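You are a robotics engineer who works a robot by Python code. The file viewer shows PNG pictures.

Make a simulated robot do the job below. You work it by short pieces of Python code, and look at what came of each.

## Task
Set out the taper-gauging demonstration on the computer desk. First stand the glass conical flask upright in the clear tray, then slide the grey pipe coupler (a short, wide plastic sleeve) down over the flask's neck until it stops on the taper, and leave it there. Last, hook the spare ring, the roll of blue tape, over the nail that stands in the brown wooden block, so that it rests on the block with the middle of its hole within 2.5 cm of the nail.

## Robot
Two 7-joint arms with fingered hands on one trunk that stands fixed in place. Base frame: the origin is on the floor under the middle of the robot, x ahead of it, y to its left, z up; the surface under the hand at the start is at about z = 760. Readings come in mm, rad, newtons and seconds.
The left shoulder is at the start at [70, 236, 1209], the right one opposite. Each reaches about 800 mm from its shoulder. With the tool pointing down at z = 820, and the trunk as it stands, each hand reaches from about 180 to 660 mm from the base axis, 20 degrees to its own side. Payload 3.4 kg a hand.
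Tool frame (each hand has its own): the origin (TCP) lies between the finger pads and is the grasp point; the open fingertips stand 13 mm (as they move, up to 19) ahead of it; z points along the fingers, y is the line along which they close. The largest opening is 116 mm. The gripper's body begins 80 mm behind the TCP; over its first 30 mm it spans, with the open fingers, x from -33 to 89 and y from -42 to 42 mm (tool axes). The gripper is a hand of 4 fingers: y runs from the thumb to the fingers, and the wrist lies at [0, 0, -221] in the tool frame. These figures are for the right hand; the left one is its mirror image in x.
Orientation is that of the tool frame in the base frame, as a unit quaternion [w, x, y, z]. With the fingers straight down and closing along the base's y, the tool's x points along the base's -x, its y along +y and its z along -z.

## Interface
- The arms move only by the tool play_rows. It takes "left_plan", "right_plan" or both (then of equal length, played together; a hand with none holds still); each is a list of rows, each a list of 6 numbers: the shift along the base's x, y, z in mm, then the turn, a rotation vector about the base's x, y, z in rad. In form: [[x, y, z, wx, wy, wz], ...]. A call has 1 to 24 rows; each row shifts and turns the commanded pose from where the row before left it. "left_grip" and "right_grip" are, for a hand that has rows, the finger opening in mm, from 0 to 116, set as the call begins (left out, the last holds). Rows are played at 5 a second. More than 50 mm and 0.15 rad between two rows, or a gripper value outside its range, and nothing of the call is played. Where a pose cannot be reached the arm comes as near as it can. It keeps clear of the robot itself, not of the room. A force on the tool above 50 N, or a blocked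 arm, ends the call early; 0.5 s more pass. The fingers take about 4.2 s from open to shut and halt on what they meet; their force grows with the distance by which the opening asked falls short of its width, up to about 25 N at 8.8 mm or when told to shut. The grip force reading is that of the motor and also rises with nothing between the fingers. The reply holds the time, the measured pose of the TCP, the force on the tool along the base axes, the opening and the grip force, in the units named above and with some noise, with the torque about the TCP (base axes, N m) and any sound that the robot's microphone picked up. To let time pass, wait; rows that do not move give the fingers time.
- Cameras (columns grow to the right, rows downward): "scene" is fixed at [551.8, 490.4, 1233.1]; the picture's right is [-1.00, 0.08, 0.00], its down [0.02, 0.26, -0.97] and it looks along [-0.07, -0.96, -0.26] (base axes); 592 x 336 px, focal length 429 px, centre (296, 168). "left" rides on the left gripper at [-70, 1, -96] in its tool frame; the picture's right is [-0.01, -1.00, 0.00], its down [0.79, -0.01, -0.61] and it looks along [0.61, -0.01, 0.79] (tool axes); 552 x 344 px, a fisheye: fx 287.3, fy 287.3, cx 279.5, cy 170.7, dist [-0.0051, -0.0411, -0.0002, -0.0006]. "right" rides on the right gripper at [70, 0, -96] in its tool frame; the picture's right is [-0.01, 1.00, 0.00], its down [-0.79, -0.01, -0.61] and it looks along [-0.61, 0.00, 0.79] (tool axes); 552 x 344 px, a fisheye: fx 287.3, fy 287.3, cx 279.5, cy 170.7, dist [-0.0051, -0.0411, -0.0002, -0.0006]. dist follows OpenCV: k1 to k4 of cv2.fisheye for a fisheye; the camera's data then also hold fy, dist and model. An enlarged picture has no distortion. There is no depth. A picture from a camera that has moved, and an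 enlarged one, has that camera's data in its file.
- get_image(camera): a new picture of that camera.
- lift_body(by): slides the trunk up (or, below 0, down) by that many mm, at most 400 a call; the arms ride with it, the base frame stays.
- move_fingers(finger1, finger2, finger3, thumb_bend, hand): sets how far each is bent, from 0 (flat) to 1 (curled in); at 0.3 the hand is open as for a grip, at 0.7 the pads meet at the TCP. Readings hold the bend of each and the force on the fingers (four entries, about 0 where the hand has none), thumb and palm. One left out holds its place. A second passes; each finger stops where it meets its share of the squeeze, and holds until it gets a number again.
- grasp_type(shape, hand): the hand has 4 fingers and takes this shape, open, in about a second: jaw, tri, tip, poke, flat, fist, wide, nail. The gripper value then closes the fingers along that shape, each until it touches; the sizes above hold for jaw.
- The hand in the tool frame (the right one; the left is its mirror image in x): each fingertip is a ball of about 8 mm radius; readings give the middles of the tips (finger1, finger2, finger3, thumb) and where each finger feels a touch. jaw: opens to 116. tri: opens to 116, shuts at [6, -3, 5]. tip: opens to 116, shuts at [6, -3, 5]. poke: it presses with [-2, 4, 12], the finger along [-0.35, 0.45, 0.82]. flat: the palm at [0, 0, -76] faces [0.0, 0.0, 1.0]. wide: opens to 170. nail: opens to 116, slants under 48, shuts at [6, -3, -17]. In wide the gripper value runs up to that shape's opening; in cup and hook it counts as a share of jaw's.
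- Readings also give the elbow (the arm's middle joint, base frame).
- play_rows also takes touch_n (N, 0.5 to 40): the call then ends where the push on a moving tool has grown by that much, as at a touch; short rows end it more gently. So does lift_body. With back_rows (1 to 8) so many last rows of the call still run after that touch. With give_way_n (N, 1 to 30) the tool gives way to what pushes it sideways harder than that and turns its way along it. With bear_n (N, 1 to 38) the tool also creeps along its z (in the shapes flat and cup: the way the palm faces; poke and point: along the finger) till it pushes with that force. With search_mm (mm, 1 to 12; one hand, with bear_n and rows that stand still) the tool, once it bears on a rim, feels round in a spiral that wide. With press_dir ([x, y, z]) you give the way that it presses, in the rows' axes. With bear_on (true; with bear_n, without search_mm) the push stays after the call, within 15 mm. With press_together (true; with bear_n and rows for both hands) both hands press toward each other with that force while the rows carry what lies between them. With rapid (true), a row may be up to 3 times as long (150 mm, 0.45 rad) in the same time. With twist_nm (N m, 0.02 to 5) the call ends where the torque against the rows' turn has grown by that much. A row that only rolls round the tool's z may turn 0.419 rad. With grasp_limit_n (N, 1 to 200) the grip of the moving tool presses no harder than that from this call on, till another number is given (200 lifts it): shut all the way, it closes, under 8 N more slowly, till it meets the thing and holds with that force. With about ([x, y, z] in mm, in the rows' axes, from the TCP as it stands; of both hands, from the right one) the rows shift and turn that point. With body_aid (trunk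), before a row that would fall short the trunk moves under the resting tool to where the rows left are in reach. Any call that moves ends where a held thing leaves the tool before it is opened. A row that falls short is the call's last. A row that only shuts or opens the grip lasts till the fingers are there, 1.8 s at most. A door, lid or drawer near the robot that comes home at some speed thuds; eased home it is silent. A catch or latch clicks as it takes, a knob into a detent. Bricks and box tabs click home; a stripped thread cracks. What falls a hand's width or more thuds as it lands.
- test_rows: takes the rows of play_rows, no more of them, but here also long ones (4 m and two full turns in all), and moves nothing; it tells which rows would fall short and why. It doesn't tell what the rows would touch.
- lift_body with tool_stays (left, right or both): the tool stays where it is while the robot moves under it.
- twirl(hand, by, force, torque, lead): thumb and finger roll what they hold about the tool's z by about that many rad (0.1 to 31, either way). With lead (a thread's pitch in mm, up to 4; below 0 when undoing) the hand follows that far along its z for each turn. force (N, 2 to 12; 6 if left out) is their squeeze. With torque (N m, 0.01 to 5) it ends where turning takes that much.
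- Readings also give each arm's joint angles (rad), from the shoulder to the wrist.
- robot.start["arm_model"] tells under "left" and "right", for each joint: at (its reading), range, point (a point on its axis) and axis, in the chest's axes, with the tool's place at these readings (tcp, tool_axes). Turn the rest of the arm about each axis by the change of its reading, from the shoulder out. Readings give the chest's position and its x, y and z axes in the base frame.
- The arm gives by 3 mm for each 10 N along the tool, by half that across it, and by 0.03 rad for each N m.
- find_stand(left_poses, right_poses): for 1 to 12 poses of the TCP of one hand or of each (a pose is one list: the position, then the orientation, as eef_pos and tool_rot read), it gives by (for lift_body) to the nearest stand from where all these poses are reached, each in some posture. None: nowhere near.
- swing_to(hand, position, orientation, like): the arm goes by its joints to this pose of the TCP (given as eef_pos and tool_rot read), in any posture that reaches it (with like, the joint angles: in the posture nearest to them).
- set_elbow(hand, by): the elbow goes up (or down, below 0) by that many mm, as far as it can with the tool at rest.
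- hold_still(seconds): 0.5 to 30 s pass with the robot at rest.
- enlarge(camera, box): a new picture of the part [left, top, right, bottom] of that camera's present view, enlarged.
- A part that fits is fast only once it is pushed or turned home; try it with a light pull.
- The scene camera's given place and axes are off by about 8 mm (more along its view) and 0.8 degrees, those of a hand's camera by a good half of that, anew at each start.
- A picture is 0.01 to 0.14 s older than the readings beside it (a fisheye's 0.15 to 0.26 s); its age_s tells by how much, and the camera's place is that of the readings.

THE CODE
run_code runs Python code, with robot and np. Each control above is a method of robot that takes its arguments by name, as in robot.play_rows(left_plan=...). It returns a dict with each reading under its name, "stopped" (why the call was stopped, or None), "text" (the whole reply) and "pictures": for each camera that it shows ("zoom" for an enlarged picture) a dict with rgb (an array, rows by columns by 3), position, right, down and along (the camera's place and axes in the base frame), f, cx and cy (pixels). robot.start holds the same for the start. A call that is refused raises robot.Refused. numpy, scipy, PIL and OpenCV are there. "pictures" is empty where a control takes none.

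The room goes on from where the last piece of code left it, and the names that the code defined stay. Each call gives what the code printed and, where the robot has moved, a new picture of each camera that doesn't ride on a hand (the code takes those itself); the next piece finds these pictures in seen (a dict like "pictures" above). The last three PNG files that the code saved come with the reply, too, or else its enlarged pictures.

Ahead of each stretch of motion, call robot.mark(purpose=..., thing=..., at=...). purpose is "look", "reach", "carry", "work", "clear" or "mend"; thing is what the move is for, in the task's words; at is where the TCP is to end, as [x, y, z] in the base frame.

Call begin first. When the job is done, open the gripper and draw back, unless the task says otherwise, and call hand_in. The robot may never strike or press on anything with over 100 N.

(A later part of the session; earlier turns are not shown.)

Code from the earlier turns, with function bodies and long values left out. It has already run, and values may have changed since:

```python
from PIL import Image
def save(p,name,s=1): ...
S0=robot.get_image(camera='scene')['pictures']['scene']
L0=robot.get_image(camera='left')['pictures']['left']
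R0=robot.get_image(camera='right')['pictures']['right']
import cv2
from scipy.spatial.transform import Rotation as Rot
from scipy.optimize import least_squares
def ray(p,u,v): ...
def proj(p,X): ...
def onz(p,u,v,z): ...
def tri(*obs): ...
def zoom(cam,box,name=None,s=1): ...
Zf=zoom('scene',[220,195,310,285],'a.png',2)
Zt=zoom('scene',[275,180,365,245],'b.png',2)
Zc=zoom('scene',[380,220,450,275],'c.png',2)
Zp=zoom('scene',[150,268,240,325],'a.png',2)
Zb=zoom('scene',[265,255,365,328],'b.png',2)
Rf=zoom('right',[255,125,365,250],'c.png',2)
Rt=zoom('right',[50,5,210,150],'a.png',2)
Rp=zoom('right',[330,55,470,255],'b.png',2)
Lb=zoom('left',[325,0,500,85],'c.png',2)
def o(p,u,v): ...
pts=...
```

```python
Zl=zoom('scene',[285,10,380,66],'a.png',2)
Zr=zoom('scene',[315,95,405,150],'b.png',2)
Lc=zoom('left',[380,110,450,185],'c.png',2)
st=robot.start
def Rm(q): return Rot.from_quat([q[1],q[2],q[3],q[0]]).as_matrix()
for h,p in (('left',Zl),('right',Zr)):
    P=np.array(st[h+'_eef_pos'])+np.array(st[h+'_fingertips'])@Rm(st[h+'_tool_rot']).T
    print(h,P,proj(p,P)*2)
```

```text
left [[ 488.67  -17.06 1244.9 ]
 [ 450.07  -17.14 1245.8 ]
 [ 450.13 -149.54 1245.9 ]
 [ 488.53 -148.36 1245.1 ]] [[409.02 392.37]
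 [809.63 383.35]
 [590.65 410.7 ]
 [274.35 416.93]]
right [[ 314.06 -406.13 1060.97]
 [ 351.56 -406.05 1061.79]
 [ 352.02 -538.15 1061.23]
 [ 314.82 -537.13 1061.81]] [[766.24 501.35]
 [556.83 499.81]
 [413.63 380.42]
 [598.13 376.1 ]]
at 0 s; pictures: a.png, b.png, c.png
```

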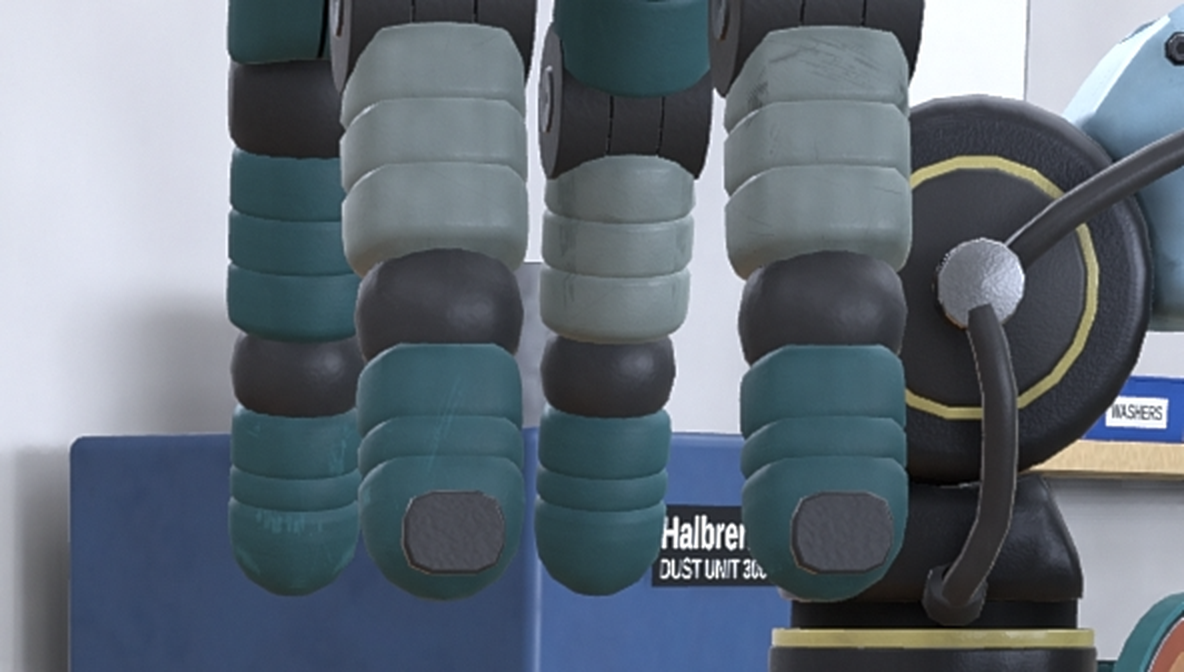

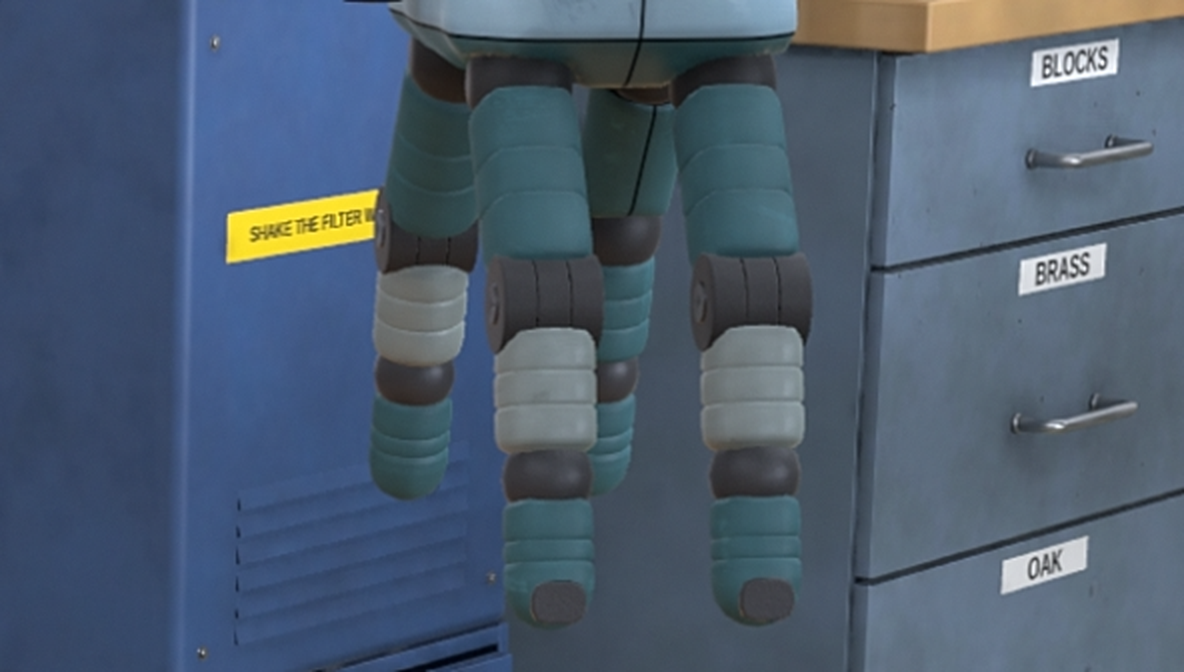

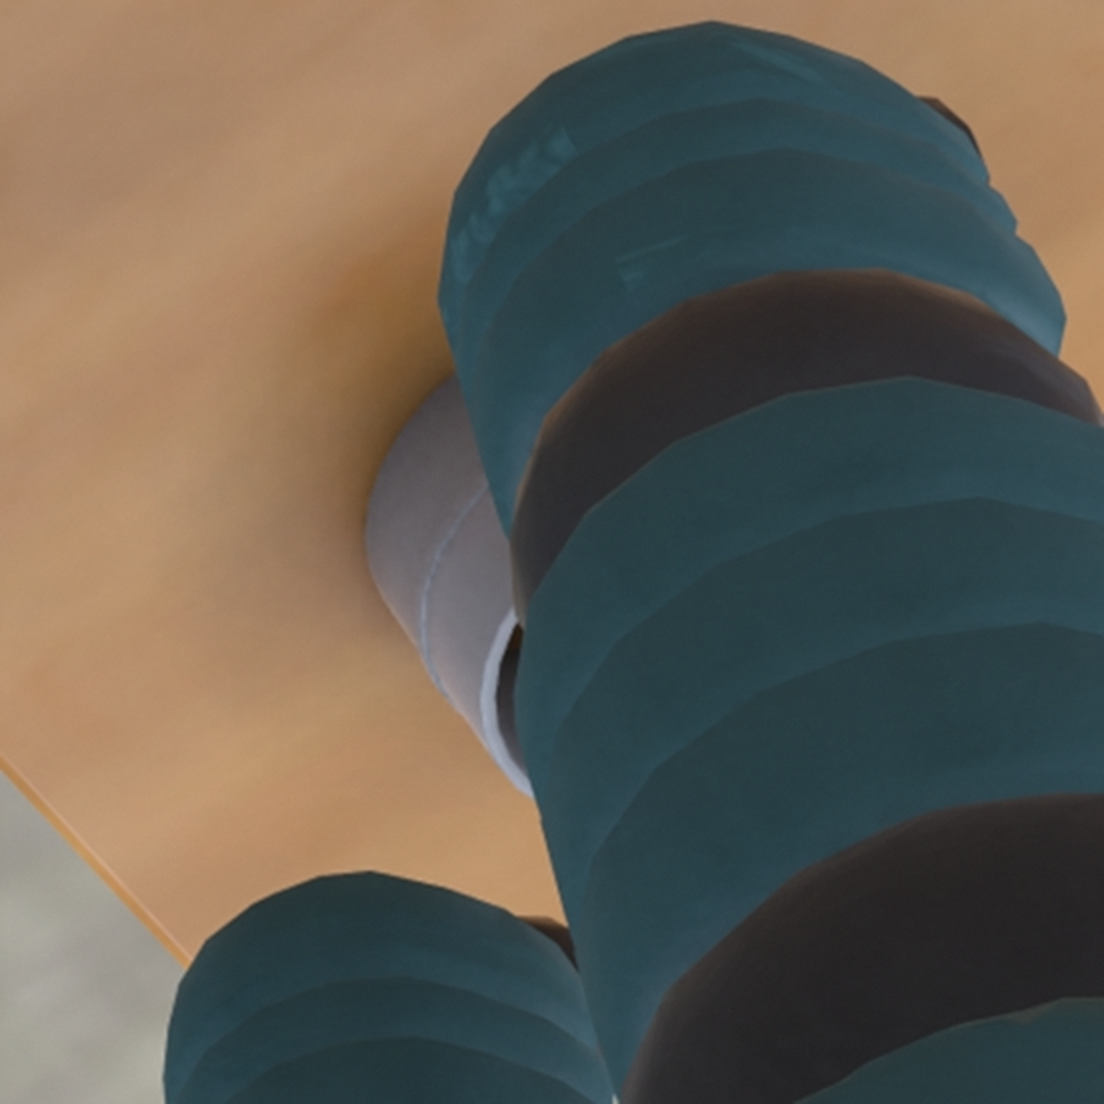

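```python
def camof(p):
    return p['cam']
for p in (S0,Zf,Zt,Zc,Zp,Zb,Zl,Zr): p['cam']=0
for p in (R0,Rf,Rt,Rp): p['cam']=1
for p in (L0,Lb,Lc): p['cam']=2
def corr(p,C=None):
    C=CAL if C is None else C
    c=C[p['cam']]
    A=np.c_[p['right'],p['down'],p['along']]
    U,_,Vt=np.linalg.svd(A);A=U@Vt
    B=A@Rot.from_rotvec(c[3:]).as_matrix()
    q=dict(p);q['position']=np.array(p['position'])+A@c[:3];q['right'],q['down'],q['along']=B.T
    return q
nom=np.array([[19,66,5],[-19,66,5],[-19,-66,5],[19,-66,5]],float)
TL=np.array(st['left_eef_pos'])+(nom*[-1,1,1])@Rm(st['left_tool_rot']).T
TR=np.array(st['right_eef_pos'])+nom@Rm(st['right_tool_rot']).T
known=[(TL[0],o(Zl,440,518)),(TL[1],o(Zl,824,518)),(TL[2],o(Zl,602,530)),(TL[3],o(Zl,294,530)),
(TR[0],o(Zr,755,583)),(TR[1],o(Zr,548,583)),(TR[2],o(Zr,408,460)),(TR[3],o(Zr,592,457))]
sil=[(TR[3],[o(Rt,660,824),o(Rt,725,799),o(Rt,775,808),o(Rt,808,835),o(Rt,823,875)]),
(TR[0],[o(Rp,608,385),o(Rp,622,335),o(Rp,655,298),o(Rp,715,276)]),
(TR[1],[o(Rp,490,715),o(Rp,502,677),o(Rp,535,651),o(Rp,578,642)]),
(TL[3],[o(Lc,438,298),o(Lc,455,192),o(Lc,552,72),o(Lc,712,20),o(Lc,800,37)]),
(TL[2],[o(Lc,164,1060),o(Lc,205,940),o(Lc,322,876),o(Lc,415,877)])]
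names=list(pts)
X0=np.array([tri(*pts[k])[0] for k in names])
def angres(p,u,v,X):
    oo,d=ray(p,u,v);w=X-oo;w/=np.linalg.norm(w);return w-d
def resid(x,verbose=False):
    C=x[:18].reshape(3,6);zt=x[18];X=dict(zip(names,x[19:].reshape(-1,3)));r=[]
    r+=list(C[0]/[6,6,10,.012,.012,.012])+list(C[1]/[4,4,5,.007,.007,.007])+list(C[2]/[4,4,5,.007,.007,.007])
    for k in names:
        for p,u,v in pts[k]:
            e=angres(corr(p,C),u,v,X[k])/(0.0007 if k in('nailhead','nailbase','flasktop') else 0.002);r+=list(e)
            if verbose: print(k,p['cam'],np.linalg.norm(e).round(1),end='; ')
    for P,(p,u,v) in known:
        e=angres(corr(p,C),u,v,P)/0.002;r+=list(e)
        if verbose: print('known',e)
    for P,ob in sil:
        for p,u,v in ob:
            oo,d=ray(corr(p,C),u,v);e=(np.linalg.norm(np.cross(P-oo,d))-8)/1.5;r.append(e)
            if verbose: print('sil',round(e,2),end=' ')
    for k in ('blk_bot_left','blk_bot_near','tray_bot_near','tray_bot_right'): r.append((X[k][2]-zt-0.5)/1.5)
    r.append((X['flaskbot'][2]-zt-2)/2);r.append((X['tray_bot_far'][2]-zt-3)/2)
    r.append((zt-760)/10)
    for k in ('blk_top_far','blk_top_left','blk_top_right','blk_top_near'): r.append((X[k][2]-X['nailbase'][2]+.5)/1.5)
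    r+=list((X['flasktop']-X['flaskbot'])[:2]/1.)
    return np.array(r)
sol=least_squares(resid,np.r_[np.zeros(18),760,X0.ravel()],x_scale='jac')
CAL=sol.x[:18].reshape(3,6);print(CAL[:,:3],np.degrees(CAL[:,3:]),sol.x[18],sol.cost)
resid(sol.x,True);print()
sd=np.sqrt(np.diag(np.linalg.inv(sol.jac.T@sol.jac)))
XX=dict(zip(names,sol.x[19:].reshape(-1,3)))
for k,s in zip(names,sd[19:].reshape(-1,3)): print(k,XX[k],s)
```

```text
[[-4.44 -7.87 -1.43]
 [ 0.18 -0.8   8.98]
 [ 2.36 -1.03 -6.19]] [[ 0.45  0.28 -0.06]
 [-0.11 -0.55  0.2 ]
 [-0.46 -0.03 -0.1 ]] 759.6716731639489 15.884466697864772
nailhead 0 0.4; nailhead 1 0.1; nailhead 2 0.3; nailbase 0 1.3; nailbase 1 1.0; nailbase 2 1.5; flasktop 0 0.4; flasktop 1 0.2; flasktop 2 0.4; flaskbot 0 0.3; flaskbot 1 0.8; flaskbot 2 1.2; blk_top_far 0 0.6; blk_top_far 1 0.3; blk_top_far 2 0.7; blk_top_left 0 0.1; blk_top_left 1 0.4; blk_top_left 2 0.3; blk_top_right 0 0.5; blk_top_right 1 0.7; blk_top_right 2 0.9; blk_top_near 0 0.4; blk_top_near 1 0.6; blk_top_near 2 0.6; blk_bot_left 0 0.2; blk_bot_left 2 0.1; blk_bot_near 0 0.3; blk_bot_near 2 0.1; tray_top_near 0 0.7; tray_top_near 1 0.3; tray_top_near 2 1.0; tray_top_right 0 0.3; tray_top_right 1 0.2; tray_top_right 2 0.6; tray_top_far 0 0.2; tray_top_far 1 0.1; tray_bot_near 0 0.4; tray_bot_near 1 0.4; tray_bot_near 2 0.7; tray_bot_right 0 0.2; tray_bot_right 1 0.2; tray_bot_right 2 0.7; tray_bot_far 0 0.3; tray_bot_far 1 0.1; tapetop 0 0.2; tapetop 1 0.1; known [ 0.38 -0.05 -0.04]
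known [-0.33  0.07 -0.14]
known [ 0.21 -0.03  0.13]
known [ 0.62 -0.06  0.21]
known [-0.8   0.24 -0.12]
known [-0.4   0.18 -0.45]
known [-0.01  0.03 -0.18]
known [-0.24  0.09 -0.21]
sil 0.26 sil -0.08 sil 0.04 sil -0.02 sil -0.15 sil 0.02 sil 0.04 sil 0.09 sil -0.08 sil -0.03 sil 0.13 sil 0.11 sil 0.11 sil 0.41 sil 0.25 sil 0.05 sil -0.27 sil -0.55 sil 0.13 sil 0.36 sil 0.27 sil 0.15 
nailhead [ 454.67 -271.07  843.88] [1.31 1.32 1.53]
nailbase [ 454.72 -271.41  820.49] [1.38 1.38 1.65]
flasktop [ 563.12 -431.22  903.9 ] [1.4  1.22 1.39]
flaskbot [ 563.24 -430.86  760.47] [1.68 1.57 2.37]
blk_top_far [ 487.9  -343.6   819.33] [1.57 1.48 1.85]
blk_top_left [ 534.87 -273.98  819.15] [1.71 1.64 1.94]
blk_top_right [ 374.17 -268.42  818.96] [1.44 1.51 1.8 ]
blk_top_near [ 421.94 -198.09  819.15] [1.56 1.71 1.88]
blk_bot_left [ 535.03 -273.81  760.37] [1.95 2.12 2.57]
blk_bot_near [ 421.91 -198.69  760.46] [1.95 2.06 2.53]
tray_top_near [ 411.   -607.21  797.35] [1.59 2.28 2.71]
tray_top_right [ 295.45 -651.86  797.34] [1.58 2.91 3.3 ]
tray_top_far [ 364.61 -830.6   799.5 ] [1.99 6.17 4.52]
tray_bot_near [ 411.96 -605.26  760.79] [1.64 2.33 2.52]
tray_bot_right [ 295.19 -649.51  759.89] [1.7  2.67 2.64]
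tray_bot_far [ 364.09 -828.57  762.42] [1.98 4.8  2.92]
tapetop [ 697.4  -294.52  784.69] [2.48 2.2  2.75]
at 0 s; pictures: none, as the robot has not moved
```

```python
def circ(p,uv,z,s=2):
    P=np.array([onz(corr(p),u/s,v/s,z)[:2] for u,v in uv])
    f=lambda x: np.linalg.norm(P-x[:2],axis=1)-x[2]
    r=least_squares(f,np.r_[P.mean(0),30]);return r.x,np.abs(r.fun).max().round(2)
print('flask rim',circ(Zf,[(491,118),(617,117),(554,143),(554,93)],903),circ(Rf,[(453,912),(697,897),(575,819),(575,988)],903))
print('flask base',circ(Zf,[(430,552),(696,543),(563,608)],762),circ(Rf,[(308,365),(717,350),(520,198)],763))
F=np.array([563.2,-431.1])
def axdist(p,u,v,c):
    oo,d=ray(corr(p),u/2,v/2);t=((c-oo[:2])@d[:2])/(d[:2]@d[:2]);X=oo+t*d;return round(np.linalg.norm(X[:2]-c),1),round(X[2],1)
for uv in [(499,145),(610,145),(499,238),(612,236),(463,400),(659,400),(431,540),(695,530)]: print(uv,axdist(Zf,*uv,F))
cb=circ(Zc,[(349,450),(375,490),(440,530),(530,557),(630,566),(720,557),(780,530),(797,505)],760);print('coupler bottom',cb)
top=[(366,172),(400,132),(470,111),(540,107),(650,119),(740,146),(800,182),(821,222),(795,258),(730,278),(650,284),(550,276),(450,247),(390,210)]
for z in (810,815,820,825): print(z,circ(Zc,top,z))
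print('inner',circ(Zc,[(382,172),(430,126),(540,113),(680,131),(780,176),(808,218),(770,257),(650,276),(550,267),(440,232)],817))
print('tape top',circ(Zp,[(236,330),(290,228),(430,157),(650,118),(820,150),(912,245),(820,383),(660,446),(500,466),(330,437)],784.7))
print('tape bot',circ(Zp,[(250,490),(330,566),(500,604),(700,575),(825,515),(918,400)],760))
print('tape in',circ(Zp,[(348,312),(430,213),(630,168),(770,200),(806,260),(700,365),(530,404),(400,376)],784.7))
print('tape top R',circ(Rp,[(195,910),(240,838),(330,812),(420,832),(452,885),(400,958),(310,983),(230,964)],784.7))
T=[onz(corr(Zt),u/2,v/2,797.5) for u,v in [(548,447),(945,378),(610,177),(250,234)]];print(T,np.mean(T,0))
T2=[onz(corr(Rt),u/2,v/2,797.5) for u,v in [(1003,803),(778,452),(354,690)]];print(T2,(T2[0]+T2[2])/2)
print('desk',[onz(corr(S0),u/2.5,v/2.5,760) for u,v in [(1207,637),(1020,838),(510,442)]])
print('pc',[onz(corr(S0),u/2.5,v/2.5,765) for u,v in [(190,580),(505,505),(145,537)]], 'plug',onz(corr(S0),350/2.5,640/2.5,770))
```

```text
flask rim (array([ 562.89, -433.68,   20.55]), np.float64(1.44)) (array([ 564.86, -431.09,   19.66]), np.float64(0.44))
flask base (array([ 562.58, -431.63,   41.7 ]), np.float64(0.0)) (array([ 563.56, -430.88,   41.59]), np.float64(0.0))
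(499, 145) (np.float64(16.5), np.float64(895.7))
(610, 145) (np.float64(17.1), np.float64(894.7))
(499, 238) (np.float64(17.2), np.float64(865.5))
(612, 236) (np.float64(17.3), np.float64(865.0))
(463, 400) (np.float64(29.5), np.float64(812.5))
(659, 400) (np.float64(31.1), np.float64(810.2))
(431, 540) (np.float64(40.6), np.float64(765.9))
(695, 530) (np.float64(42.0), np.float64(765.8))
coupler bottom (array([ 187.08, -457.39,   44.1 ]), np.float64(0.29))
810 (array([ 179.02, -478.24,   44.78]), np.float64(0.53))
815 (array([ 183.39, -467.02,   44.26]), np.float64(0.52))
820 (array([ 187.77, -455.79,   43.75]), np.float64(0.52))
825 (array([ 192.14, -444.57,   43.23]), np.float64(0.51))
inner (array([ 184.83, -463.05,   40.99]), np.float64(0.53))
tape top (array([ 697.12, -295.74,   55.77]), np.float64(0.91))
tape bot (array([ 696.91, -296.  ,   56.07]), np.float64(0.44))
tape in (array([ 697.11, -296.39,   37.79]), np.float64(0.56))
tape top R (array([ 698.42, -294.95,   57.  ]), np.float64(2.41))
[array([ 411.51, -610.56,  797.5 ]), array([ 295.  , -653.13,  797.5 ]), array([ 363.41, -835.59,  797.5 ]), array([ 480.34, -789.17,  797.5 ])] [ 387.56 -722.11  797.5 ]
[array([ 411.03, -607.42,  797.5 ]), array([ 295.54, -651.97,  797.5 ]), array([ 365.22, -832.67,  797.5 ])] [ 388.13 -720.05  797.5 ]
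desk [array([   6.2, -461.3,  760. ]), array([ 301.56, -160.53,  760.  ]), array([  796.76, -1247.89,   760.  ])]
pc [array([1079.23, -676.36,  765.  ]), array([ 761.21, -910.6 ,  765.  ]), array([1190.68, -820.53,  765.  ])] plug [ 857.16 -498.88  770.  ]
at 0 s; pictures: none, as the robot has not moved
```

```python
def ori(head,tilt):
    # heading (deg) of the way the fingers lean, tilt (deg) from straight down
    return (Rot.from_euler('z',head,degrees=True)*Rot.from_euler('y',-tilt,degrees=True)).as_matrix()@np.diag([-1.,1,-1])
def quat(R):
    q=Rot.from_matrix(R).as_quat();return [float(q[3]),float(q[0]),float(q[1]),float(q[2])]
def pose(p,R): return [float(v) for v in p]+quat(R)
AM=robot.start['arm_model']['right']
def fk(q):
    R=np.eye(3);t=np.zeros(3);P=[]
    for i in range(7):
        a=np.array(AM['axis'][i]);a=a/np.linalg.norm(a);p=np.array(AM['point'][i]);P.append(R@p+t)
        Ri=Rot.from_rotvec(a*(q[i]-AM['at'][i])).as_matrix()
        t=R@(p-Ri@p)+t;R=R@Ri
    return R@np.array(AM['tcp'])+t,R@np.array(AM['tool_axes']).T,np.array(P)
for e in (0.035,0.1,0.2,0.3,0.4,0.5,0.6,0.8,1,2,2.5):
    q=list(AM['at']);q[3]=e;P=fk(q)[2];print(e,np.linalg.norm(P[5]-P[1]).round(1),end='; ')
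print()
K={'flask':pose([563,-431,888],ori(0,0)),'trayc':pose([388,-721,891],ori(-40,0)),'tray15':pose([383,-707,891],ori(-40,0)),'tray25':pose([379,-698,891],ori(-40,0)),'tray25up':pose([379,-698,950],ori(-40,0)),
'coup':pose([184,-458,802],ori(20,45)),'coupup':pose([378,-700,975],ori(-10,45)),'coupdn':pose([378,-700,810],ori(-10,45)),
'tape18':pose([696,-295,780],ori(-5,18)),'tape15':pose([696,-295,780],ori(-5,15)),'tape20':pose([696,-295,780],ori(-5,20)),'nail':pose([453,-271,840],ori(-5,18))}
for k,v in K.items(): print(k,robot.find_stand(right_poses=[v])['text'])
print(robot.find_stand(right_poses=[K[k] for k in ('flask','tray25','tray25up','coup','coupup','coupdn','tape18','nail')])['text'])
```

```text
0.035 577.9; 0.1 579.1; 0.2 579.8; 0.3 579.1; 0.4 576.9; 0.5 573.3; 0.6 568.2; 0.8 553.9; 1 534.0; 2 360.9; 2.5 238.1; 
flask by: -100.0
trayc by: None
tray15 by: None
tray25 by: None
tray25up by: None
coup by: 0.0
coupup by: -100.0
coupdn by: -200.0
tape18 by: None
tape15 by: None
tape20 by: None
nail by: 0.0
by: None
at 0 s; pictures: scene
```

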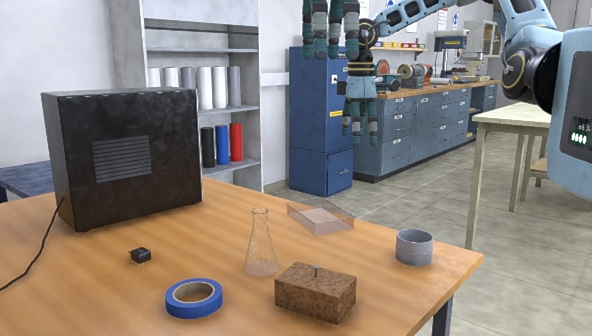

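```python
p0=np.array(st['right_eef_pos']);Rr0=Rm(st['right_tool_rot'])
def rowsfor(poses,p=None,R=None):
    p=p0 if p is None else p;R=Rr0 if R is None else R;rows=[]
    for pp,RR in poses:
        rows.append([float(v) for v in np.r_[np.array(pp)-p,Rot.from_matrix(RR@R.T).as_rotvec()]]);p=np.array(pp,float);R=RR
    return rows
sh=np.array([70.4,-236,1209])
for r in (540,550,560,570,580):
    d=np.array([318,-485,0.]);d/=np.linalg.norm(d);P=sh+d*r;P[2]=988
    print(r,P,robot.test_rows(right_plan=rowsfor([(P,ori(-40,0))]))['text'])
for t in (5,10,15,20,25,30,45): print('tray',t,robot.find_stand(right_poses=[pose([386,-716,891],ori(-55,t))])['text'])
for t in (20,22,25,28,30,35): print('tape',t,robot.find_stand(right_poses=[pose([696,-295,780],ori(-5,t))])['text'])
for t in (0,5,10,15,20): print('tapewall',t,robot.find_stand(right_poses=[pose([650,-291,780],ori(-5,t))])['text'])
```

```text
540 [ 366.49 -687.59  988.  ] every row is in reach
right fingertips at the last pose, as now bent (base frame): [[393.0, -625.0, 984.0], [423.0, -649.0, 984.0], [338.0, -750.0, 985.0], [308.0, -726.0, 985.0]]
550 [ 371.97 -695.95  988.  ] every row is in reach
right fingertips at the last pose, as now bent (base frame): [[399.0, -633.0, 984.0], [428.0, -658.0, 984.0], [343.0, -759.0, 985.0], [314.0, -734.0, 985.0]]
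560 [ 377.46 -704.31  988.  ] every row is in reach
right fingertips at the last pose, as now bent (base frame): [[404.0, -642.0, 984.0], [434.0, -666.0, 984.0], [349.0, -767.0, 985.0], [319.0, -743.0, 985.0]]
570 [ 382.94 -712.67  988.  ] every row is in reach
right fingertips at the last pose, as now bent (base frame): [[410.0, -650.0, 984.0], [439.0, -674.0, 984.0], [354.0, -775.0, 985.0], [325.0, -751.0, 985.0]]
580 [ 388.42 -721.04  988.  ] every row is in reach
right fingertips at the last pose, as now bent (base frame): [[415.0, -658.0, 984.0], [444.0, -683.0, 984.0], [359.0, -784.0, 985.0], [330.0, -759.0, 985.0]]
tray 5 by: None
tray 10 by: -100.0
tray 15 by: -100.0
tray 20 by: -100.0
tray 25 by: -100.0
tray 30 by: -100.0
tray 45 by: 0.0
tape 20 by: None
tape 22 by: -200.0
tape 25 by: -200.0
tape 28 by: -200.0
tape 30 by: -200.0
tape 35 by: -200.0
tapewall 0 by: None
tapewall 5 by: None
tapewall 10 by: -200.0
tapewall 15 by: -200.0
tapewall 20 by: -200.0
at 0 s; pictures: scene
```

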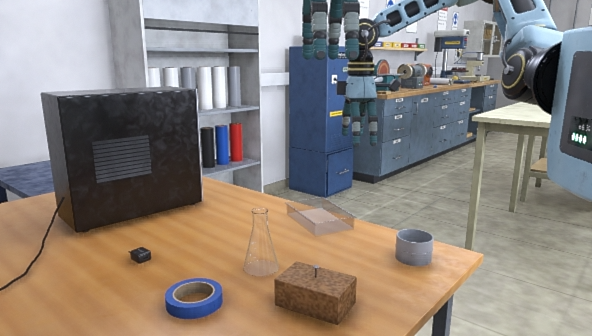

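```python
from scipy.spatial.transform import Slerp
last=dict(st)
def upd(r,show=True):
    global last
    last=r
    if show:
        R=Rm(r['right_tool_rot'])
        print('t',r['t'],'stop',r['stopped'],'pos',r['right_eef_pos'],'z',R[:,2].round(3).tolist(),'y',R[:,1].round(3).tolist(),'F',r['right_wrist_force'],'w',r['right_gripper_width'],'g',r['right_grasp_force'],'\n  q',r['right_joint angles'],'elbow',r['right_elbow'],'chest',r['chest position'])
        for l in r['text'].split('\n'):
            if not l.startswith(('left_','t:','chest','trunk','right_eef','right_tool','right_wrist','right_joint','right_elbow','right_gr','right_shape')): print('  ',l)
    return r
def cur(): return np.array(last['right_eef_pos'],float),Rm(last['right_tool_rot'])
def path(way,Rend=None,step=35,rad=40,rspan=(0,1),start=None,nmin=2,wmax=0.12):
    p,R=cur() if start is None else start
    W=[p]+[np.array(w,float) for w in way];P=[W[0]]
    for i in range(1,len(W)-1):
        a,b,c=W[i-1],W[i],W[i+1];la,lc=np.linalg.norm(a-b),np.linalg.norm(c-b)
        r_=rad[i-1] if hasattr(rad,'__len__') else rad
        A=b+(a-b)/la*min(r_,la*(0.5 if i>1 else .8));C=b+(c-b)/lc*min(r_,lc*(0.5 if i<len(W)-2 else .8))
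        P+=[(1-t)**2*A+2*t*(1-t)*b+t*t*C for t in np.linspace(0,1,15)]
    P=np.array(P+[W[-1]]);s=np.r_[0,np.cumsum(np.linalg.norm(np.diff(P,axis=0),axis=1))]
    Rend=R if Rend is None else Rend;w=Rot.from_matrix(Rend@R.T).as_rotvec()
    for n in range(nmin,60):
        v=np.minimum(1,np.minimum(np.arange(n)+.7,n-np.arange(n)-.3)/2.7);u=np.cumsum(v)/v.sum()
        k=np.clip((u-rspan[0])/(rspan[1]-rspan[0]),0,1)
        poses=[(np.array([np.interp(x*s[-1],s,P[:,j]) for j in range(3)]),Rot.from_rotvec(w*kk).as_matrix()@R) for x,kk in zip(u,k)]
        rows=np.array(rowsfor(poses,p,R))
        if np.linalg.norm(rows[:,:3],axis=1).max()<=step and np.linalg.norm(rows[:,3:],axis=1).max()<=wmax: break
    return rows.tolist()
def pic(cam):
    p=robot.get_image(camera=cam)['pictures'][cam];p['cam']={'scene':0,'right':1,'left':2}[cam];return p
_z=zoom
def zoom(cam,box,name=None,s=2):
    p=robot.enlarge(camera=cam,box=[int(b) for b in box])['pictures']['zoom'];p['cam']={'scene':0,'right':1,'left':2}[cam]
    if name: save(p,name,s)
    return p
robot.mark(purpose='reach',thing='glass conical flask',at=[563,-431,891])
upd(robot.lift_body(by=-120))
rows=path([[563.3,-431.1,940]],ori(-20,0),step=35)
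print(len(rows),robot.test_rows(right_plan=rows)['text'])
```

```text
t 2.2 stop None pos [335.1, -471.2, 949.2] z [-0.002, 0.002, -1.0] y [-0.002, 1.0, 0.002] F [0.7, -0.8, 0.2] w 116.0 g 0.1 
  q [0.202, 2.435, -0.534, 2.0, -0.815, 1.108, 1.48] elbow [54.1, -427.7, 1286.9] chest [2.4, -2.0, 1089.5]
   right_ft_torque: [0.04, 0.0, 0.04]
   right_bend: [0.3, 0.3, 0.3, 0.3]
   right_finger forces: [0.0, 0.1, 0.1, 0.1, 0.0, 0.0]
   right_fingertips: [[18.9, 66.0, 5.9], [-18.6, 66.0, 5.0], [-18.8, -66.1, 5.3], [18.4, -65.0, 4.8]]
9 every row is in reach
right fingertips at the last pose, as now bent (base frame): [[565.0, -364.0, 933.0], [601.0, -377.0, 933.0], [556.0, -501.0, 934.0], [520.0, -488.0, 934.0]]
at 2 s; pictures: scene
```

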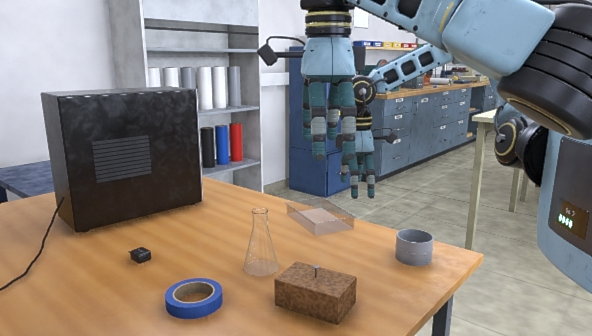

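```python
R1=pic('right');save(R1,'a.png',2)
upd(robot.play_rows(right_plan=rows,right_grip=62))
R2=pic('right')
def circle(c,r,z,n=60):
    t=np.linspace(0,2*np.pi,n);return np.c_[c[0]+r*np.cos(t),c[1]+r*np.sin(t),np.full(n,z)]
def over(p,curves,name,s=2):
    im=np.array(Image.fromarray(p['rgb'].astype(np.uint8)).resize((p['rgb'].shape[1]*s,p['rgb'].shape[0]*s),Image.LANCZOS))
    for c in curves:
        for u,v in proj(corr(p),c)*s:
            if abs(u)<1e4 and abs(v)<1e4: cv2.circle(im,(int(round(u)),int(round(v))),1 if len(c)>8 else 4,(0,255,0),-1)
    Image.fromarray(im).save(name)
def tips():
    p,R=cur();return p+np.array(last['right_fingertips'])@R.T
fl=[circle(F,19.5,903,30),circle(F,41.7,762,40),tips()]
over(R2,fl,'b.png')
Z2=zoom('scene',[210,160,310,240]);over(Z2,fl,'c.png');T_Z2=tips()
```

```text
t 5.3 stop None pos [561.1, -431.7, 939.6] z [-0.004, -0.001, -1.0] y [0.341, 0.94, -0.003] F [0.2, 0.3, -0.9] w 61.7 g 0.0 
  q [-0.89, 2.468, 0.433, 1.03, -0.775, 1.358, 1.876] elbow [258.9, -396.7, 1207.7] chest [3.7, -2.2, 1089.0]
   right_ft_torque: [-0.02, -0.01, -0.02]
   right_bend: [0.49, 0.49, 0.49, 0.49]
   right_finger forces: [0.0, 0.1, 0.0, 0.1, 0.1, 0.1]
   right_fingertips: [[19.1, 38.7, 4.8], [-18.1, 38.7, 5.0], [-18.8, -38.4, 5.2], [19.1, -38.6, 5.2]]
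   right joints allow a turn about the tool's z of: [1.047, -4.887]
at 5 s; pictures: scene, a.png, b.png, c.png
```

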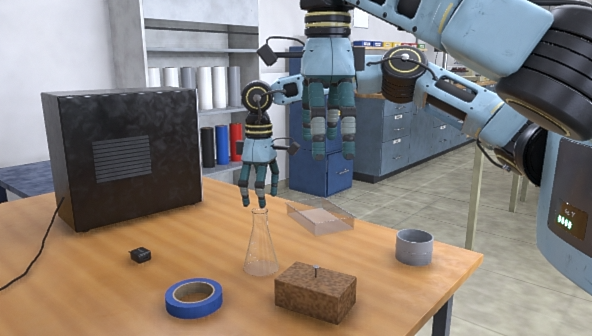

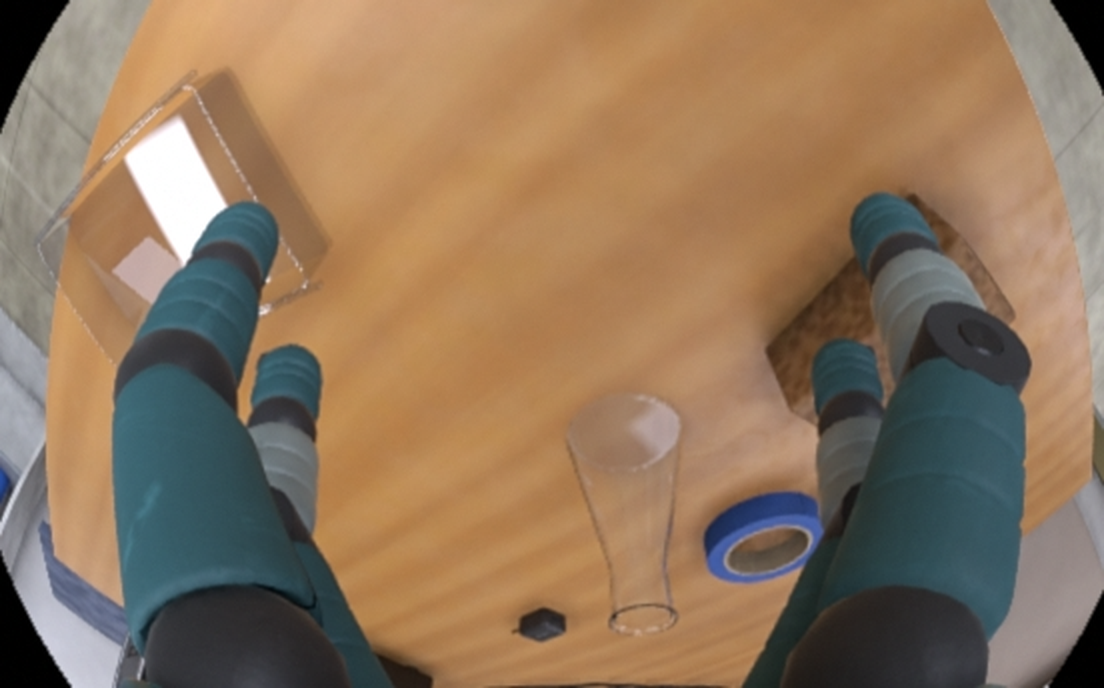

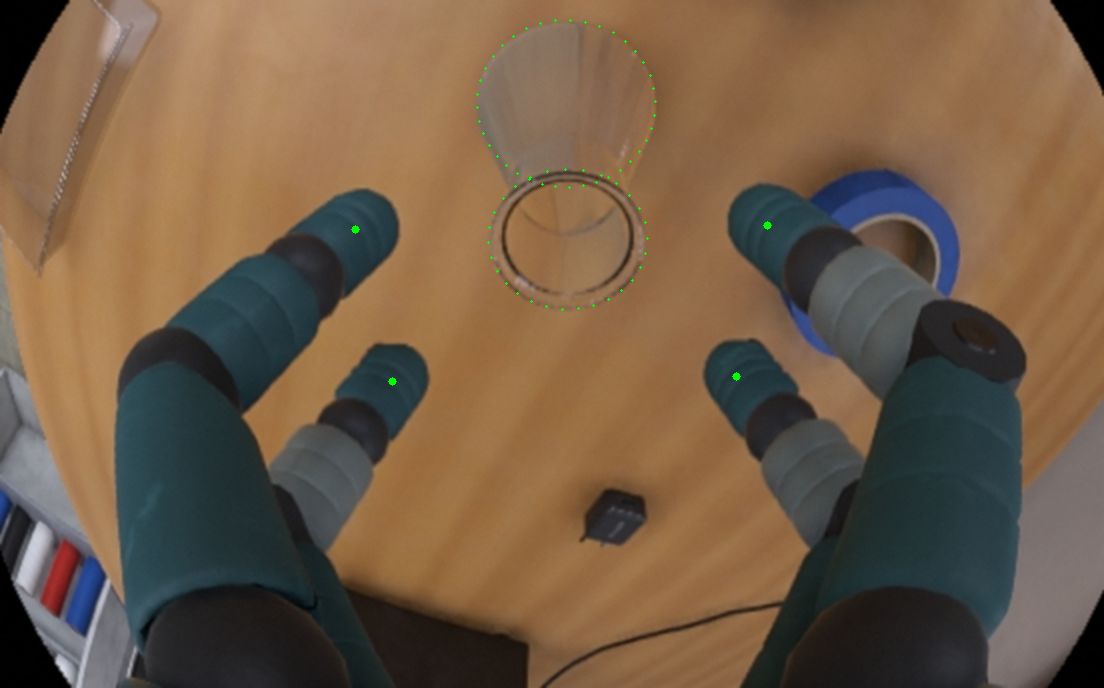

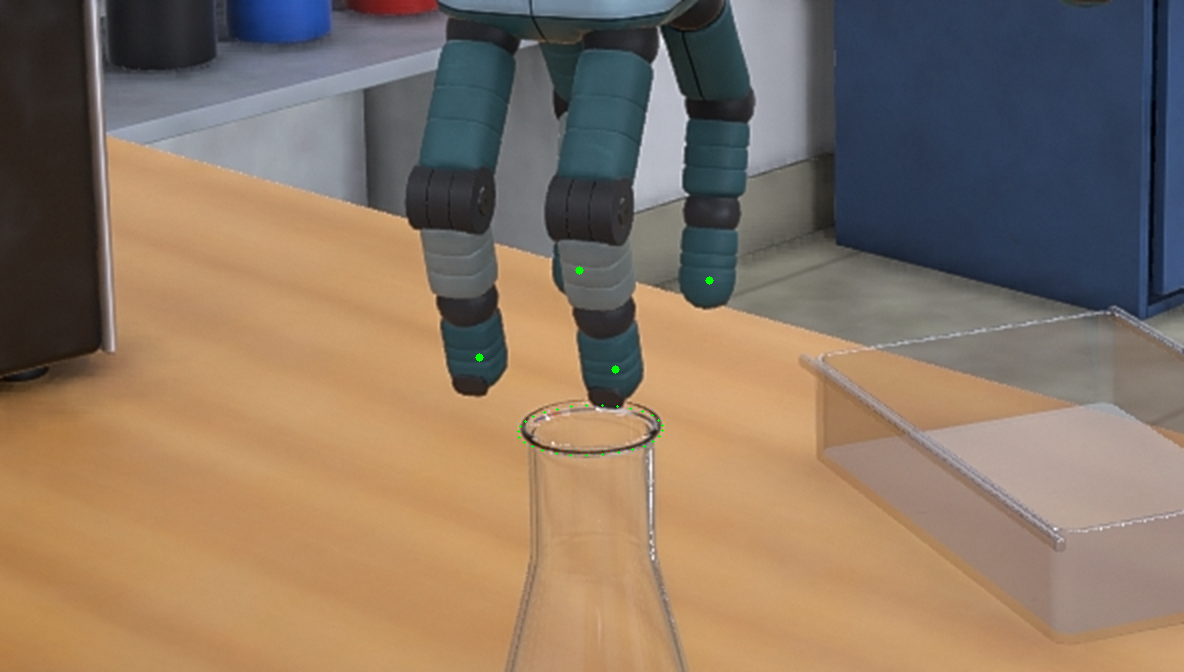

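```python
rows=path([[563.3,-431.1,890]],ori(-20,0),step=18)
upd(robot.play_rows(right_plan=rows,right_grip=44))
upd(robot.play_rows(right_plan=[[0]*6]*2,right_grip=0,grasp_limit_n=12))
R3=pic('right');over(R3,[circle(F,19.5,903,30),circle(F,41.7,762,40),tips()],'b.png')
Z3=zoom('scene',[210,180,310,285]);over(Z3,[circle(F,19.5,903,30),circle(F,41.7,762,40),tips()],'c.png')
```

```text
t 6.7 stop None pos [561.7, -430.8, 889.1] z [0.002, -0.0, -1.0] y [0.347, 0.938, 0.0] F [-0.6, 0.8, -0.1] w 43.2 g 0.1 
  q [-0.967, 2.456, 0.415, 1.068, -0.775, 1.236, 1.894] elbow [264.5, -401.8, 1189.5] chest [3.7, -2.2, 1089.0]
   right_ft_torque: [-0.02, -0.01, 0.0]
   right_bend: [0.56, 0.56, 0.56, 0.55]
   right_finger forces: [0.0, 0.0, 0.0, 0.0, 0.0, 0.1]
   right_fingertips: [[18.2, 28.7, 4.1], [-18.7, 29.4, 4.3], [-18.9, -29.6, 4.5], [18.8, -30.3, 4.5]]
   right joints allow a turn about the tool's z of: [1.047, -4.887]
t 8.8 stop None pos [561.9, -430.8, 888.7] z [0.004, -0.001, -1.0] y [0.347, 0.938, 0.001] F [-0.4, 0.4, 0.3] w 14.2 g 11.9 
  q [-0.967, 2.456, 0.415, 1.07, -0.775, 1.234, 1.894] elbow [264.5, -401.8, 1189.5] chest [3.8, -2.3, 1089.0]
   right_mean force: [-0.27, -0.16, 0.0]
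   right_ft_torque: [-0.01, 0.03, -0.03]
   right_bend: [0.67, 0.66, 0.66, 0.65]
   right_finger forces: [10.9, 9.9, 10.1, 0.1, 9.4, 0.0]
   right_fingertips: [[19.7, 12.5, 4.4], [-18.3, 13.7, 3.8], [-19.3, -14.0, 3.6], [19.0, -12.7, 3.9]]
   right_touch: [[14.7, 9.1, 3.7], [-14.9, 10.2, 3.5], [-14.3, -9.9, 4.0], [15.1, -9.0, 3.1]]
   right joints allow a turn about the tool's z of: [1.047, -4.887]
at 9 s; pictures: scene, b.png, c.png
```

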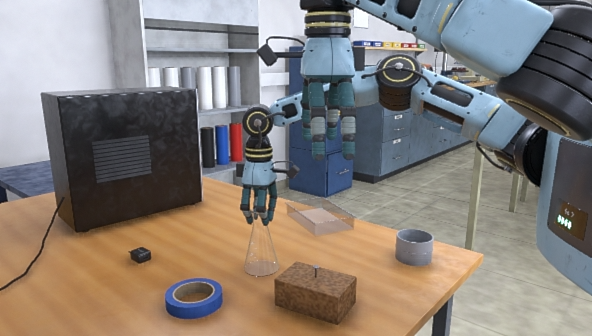

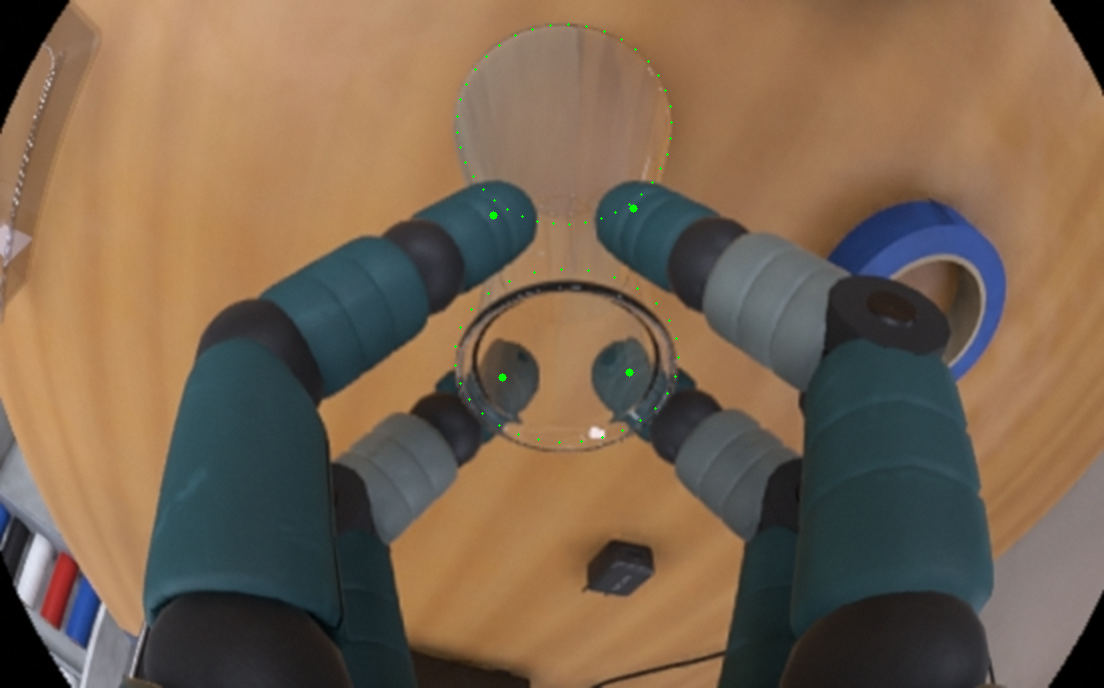

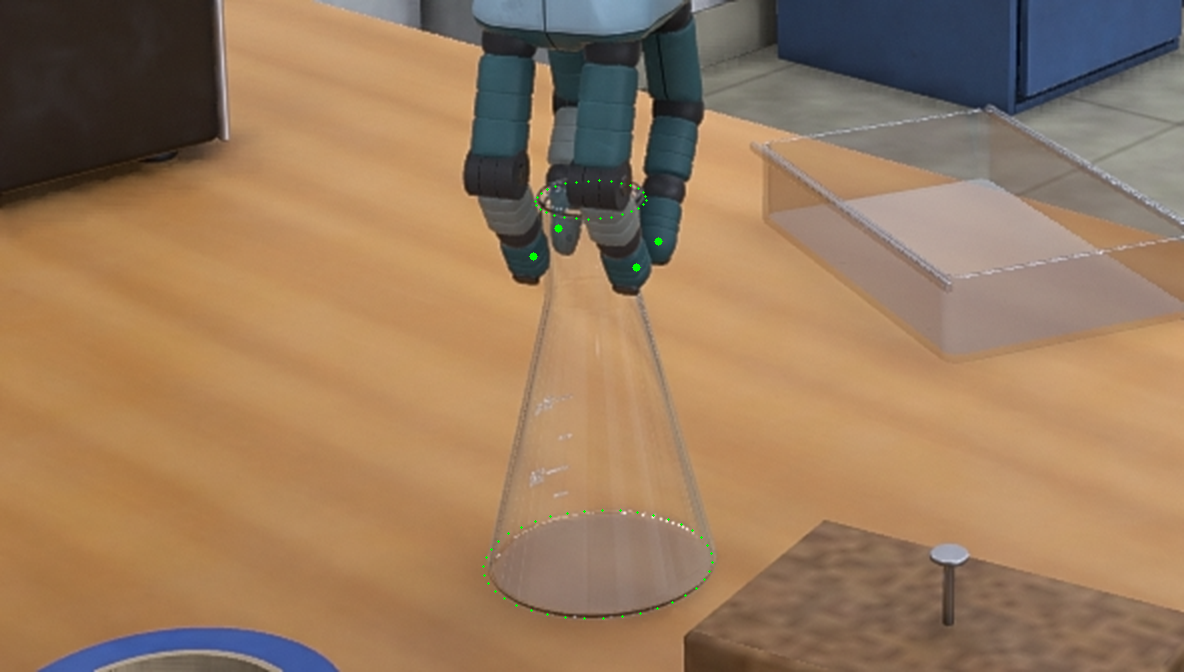

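```python
FT=np.array([381.,-702.5])
rows=path([[562,-431,958],[FT[0],FT[1],958],[FT[0],FT[1],903]],ori(-50,0),step=28,rad=[50,35],rspan=(0.1,0.85))
t=robot.test_rows(right_plan=rows)['text'];print(len(rows),t)
if t.startswith('every'):
    robot.mark(purpose='carry',thing='glass conical flask',at=[381,-702,892])
    upd(robot.play_rows(right_plan=rows))
    p,R=cur()
    tr=np.array(T);trc=np.vstack([np.linspace(tr[i],tr[(i+1)%4],15) for i in range(4)])
    cs=[circle(p,19.5,p[2]+15,30),circle(p,41.7,p[2]-127,40),tips(),trc]
    R4=pic('right');over(R4,cs,'b.png')
    Z4=zoom('scene',[275,165,365,245]);over(Z4,cs,'c.png')
```

```text
18 every row is in reach
right fingertips at the last pose, as now bent (base frame): [[379.0, -681.0, 899.0], [405.0, -709.0, 899.0], [383.0, -727.0, 899.0], [359.0, -697.0, 899.0]]
t 13.6 stop None pos [382.0, -703.4, 902.8] z [-0.002, 0.001, -1.0] y [0.765, 0.644, -0.001] F [-0.9, 0.3, -1.5] w 14.2 g 12.1 
  q [-0.714, 1.99, 0.113, 0.73, -0.878, 1.417, 1.726] elbow [164.9, -485.0, 1157.2] chest [2.8, -2.7, 1088.3]
   right_ft_torque: [-0.02, 0.0, 0.02]
   right_bend: [0.67, 0.66, 0.66, 0.65]
   right_finger forces: [10.7, 10.3, 10.5, 0.1, 10.5, 0.0]
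   right_fingertips: [[19.7, 12.5, 4.4], [-18.3, 13.7, 3.8], [-19.3, -14.0, 3.6], [19.0, -12.7, 3.9]]
   right_touch: [[15.4, 9.3, 3.8], [-15.0, 9.5, 3.3], [-14.6, -9.9, 4.3], [14.7, -8.9, 3.5]]
   right joints allow a turn about the tool's z of: [1.396, -4.712]
at 14 s; pictures: scene, b.png, c.png
```

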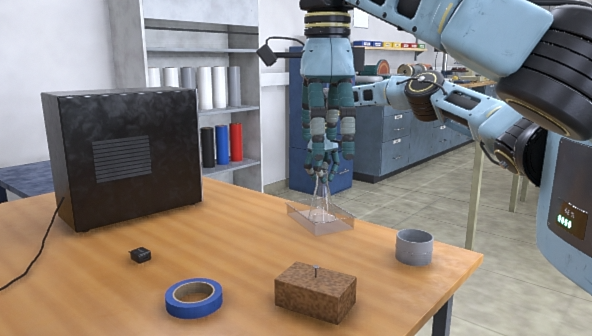

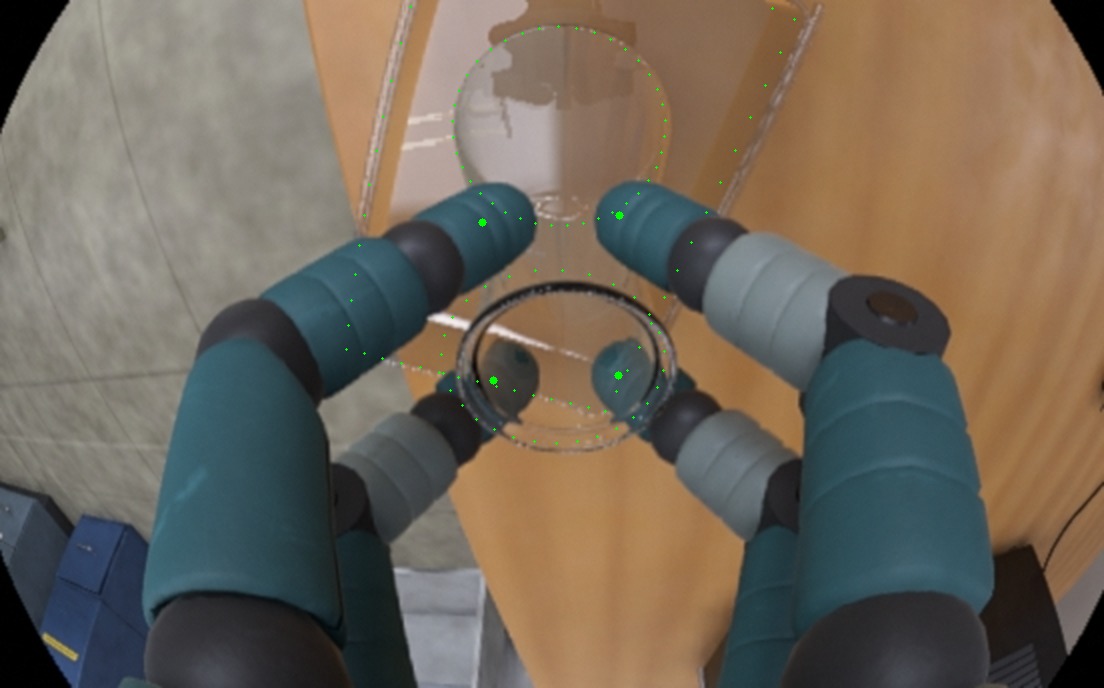

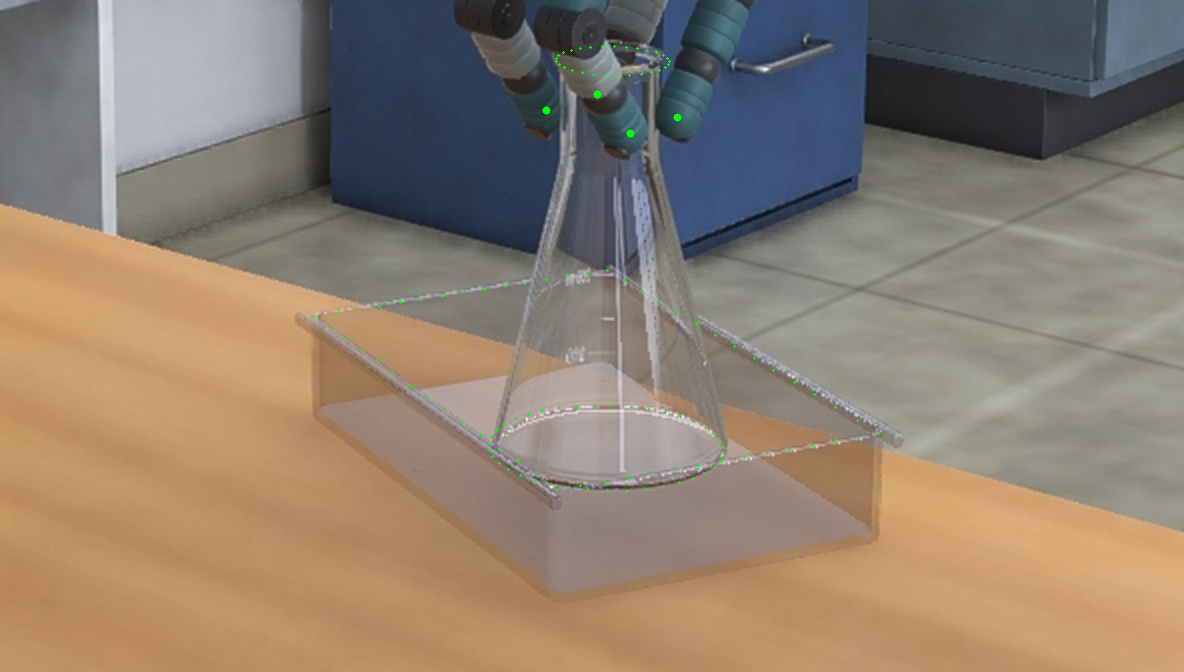

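```python
upd(robot.play_rows(right_plan=[[0,0,-3,0,0,0]]*2+[[0,0,-1.5,0,0,0]]*7,touch_n=2.5))
```

```text
t 15.9 stop stopped in row 9 (right hand): the force on the tool changed by as much as was asked; the commanded pose now lies on the row's line, as far along as the tool got pos [381.4, -703.0, 890.4] z [-0.003, 0.003, -1.0] y [0.765, 0.644, 0.0] F [0.4, -0.2, -1.5] w 13.5 g 12.3 
  q [-0.745, 1.981, 0.12, 0.731, -0.866, 1.391, 1.721] elbow [170.4, -486.6, 1154.6] chest [2.8, -2.6, 1088.3]
   right_ft_torque: [0.0, 0.03, -0.02]
   right_bend: [0.67, 0.67, 0.66, 0.66]
   right_finger forces: [11.1, 10.7, 11.9, 0.0, 8.2, 0.0]
   right_fingertips: [[19.7, 12.5, 4.4], [-19.4, 12.9, 3.9], [-19.3, -14.0, 3.6], [19.0, -12.7, 3.9]]
   right_touch: [[15.5, 9.4, 4.2], [-14.8, 9.9, 3.2], [-15.2, -9.3, 4.6], [15.3, -9.2, 4.3]]
   right joints allow a turn about the tool's z of: [1.396, -4.712]
   stopped in row 9 (right hand): the force on the tool changed by as much as was asked; the commanded pose now lies on the row's line, as far along as the tool got
at 16 s; pictures: scene
```

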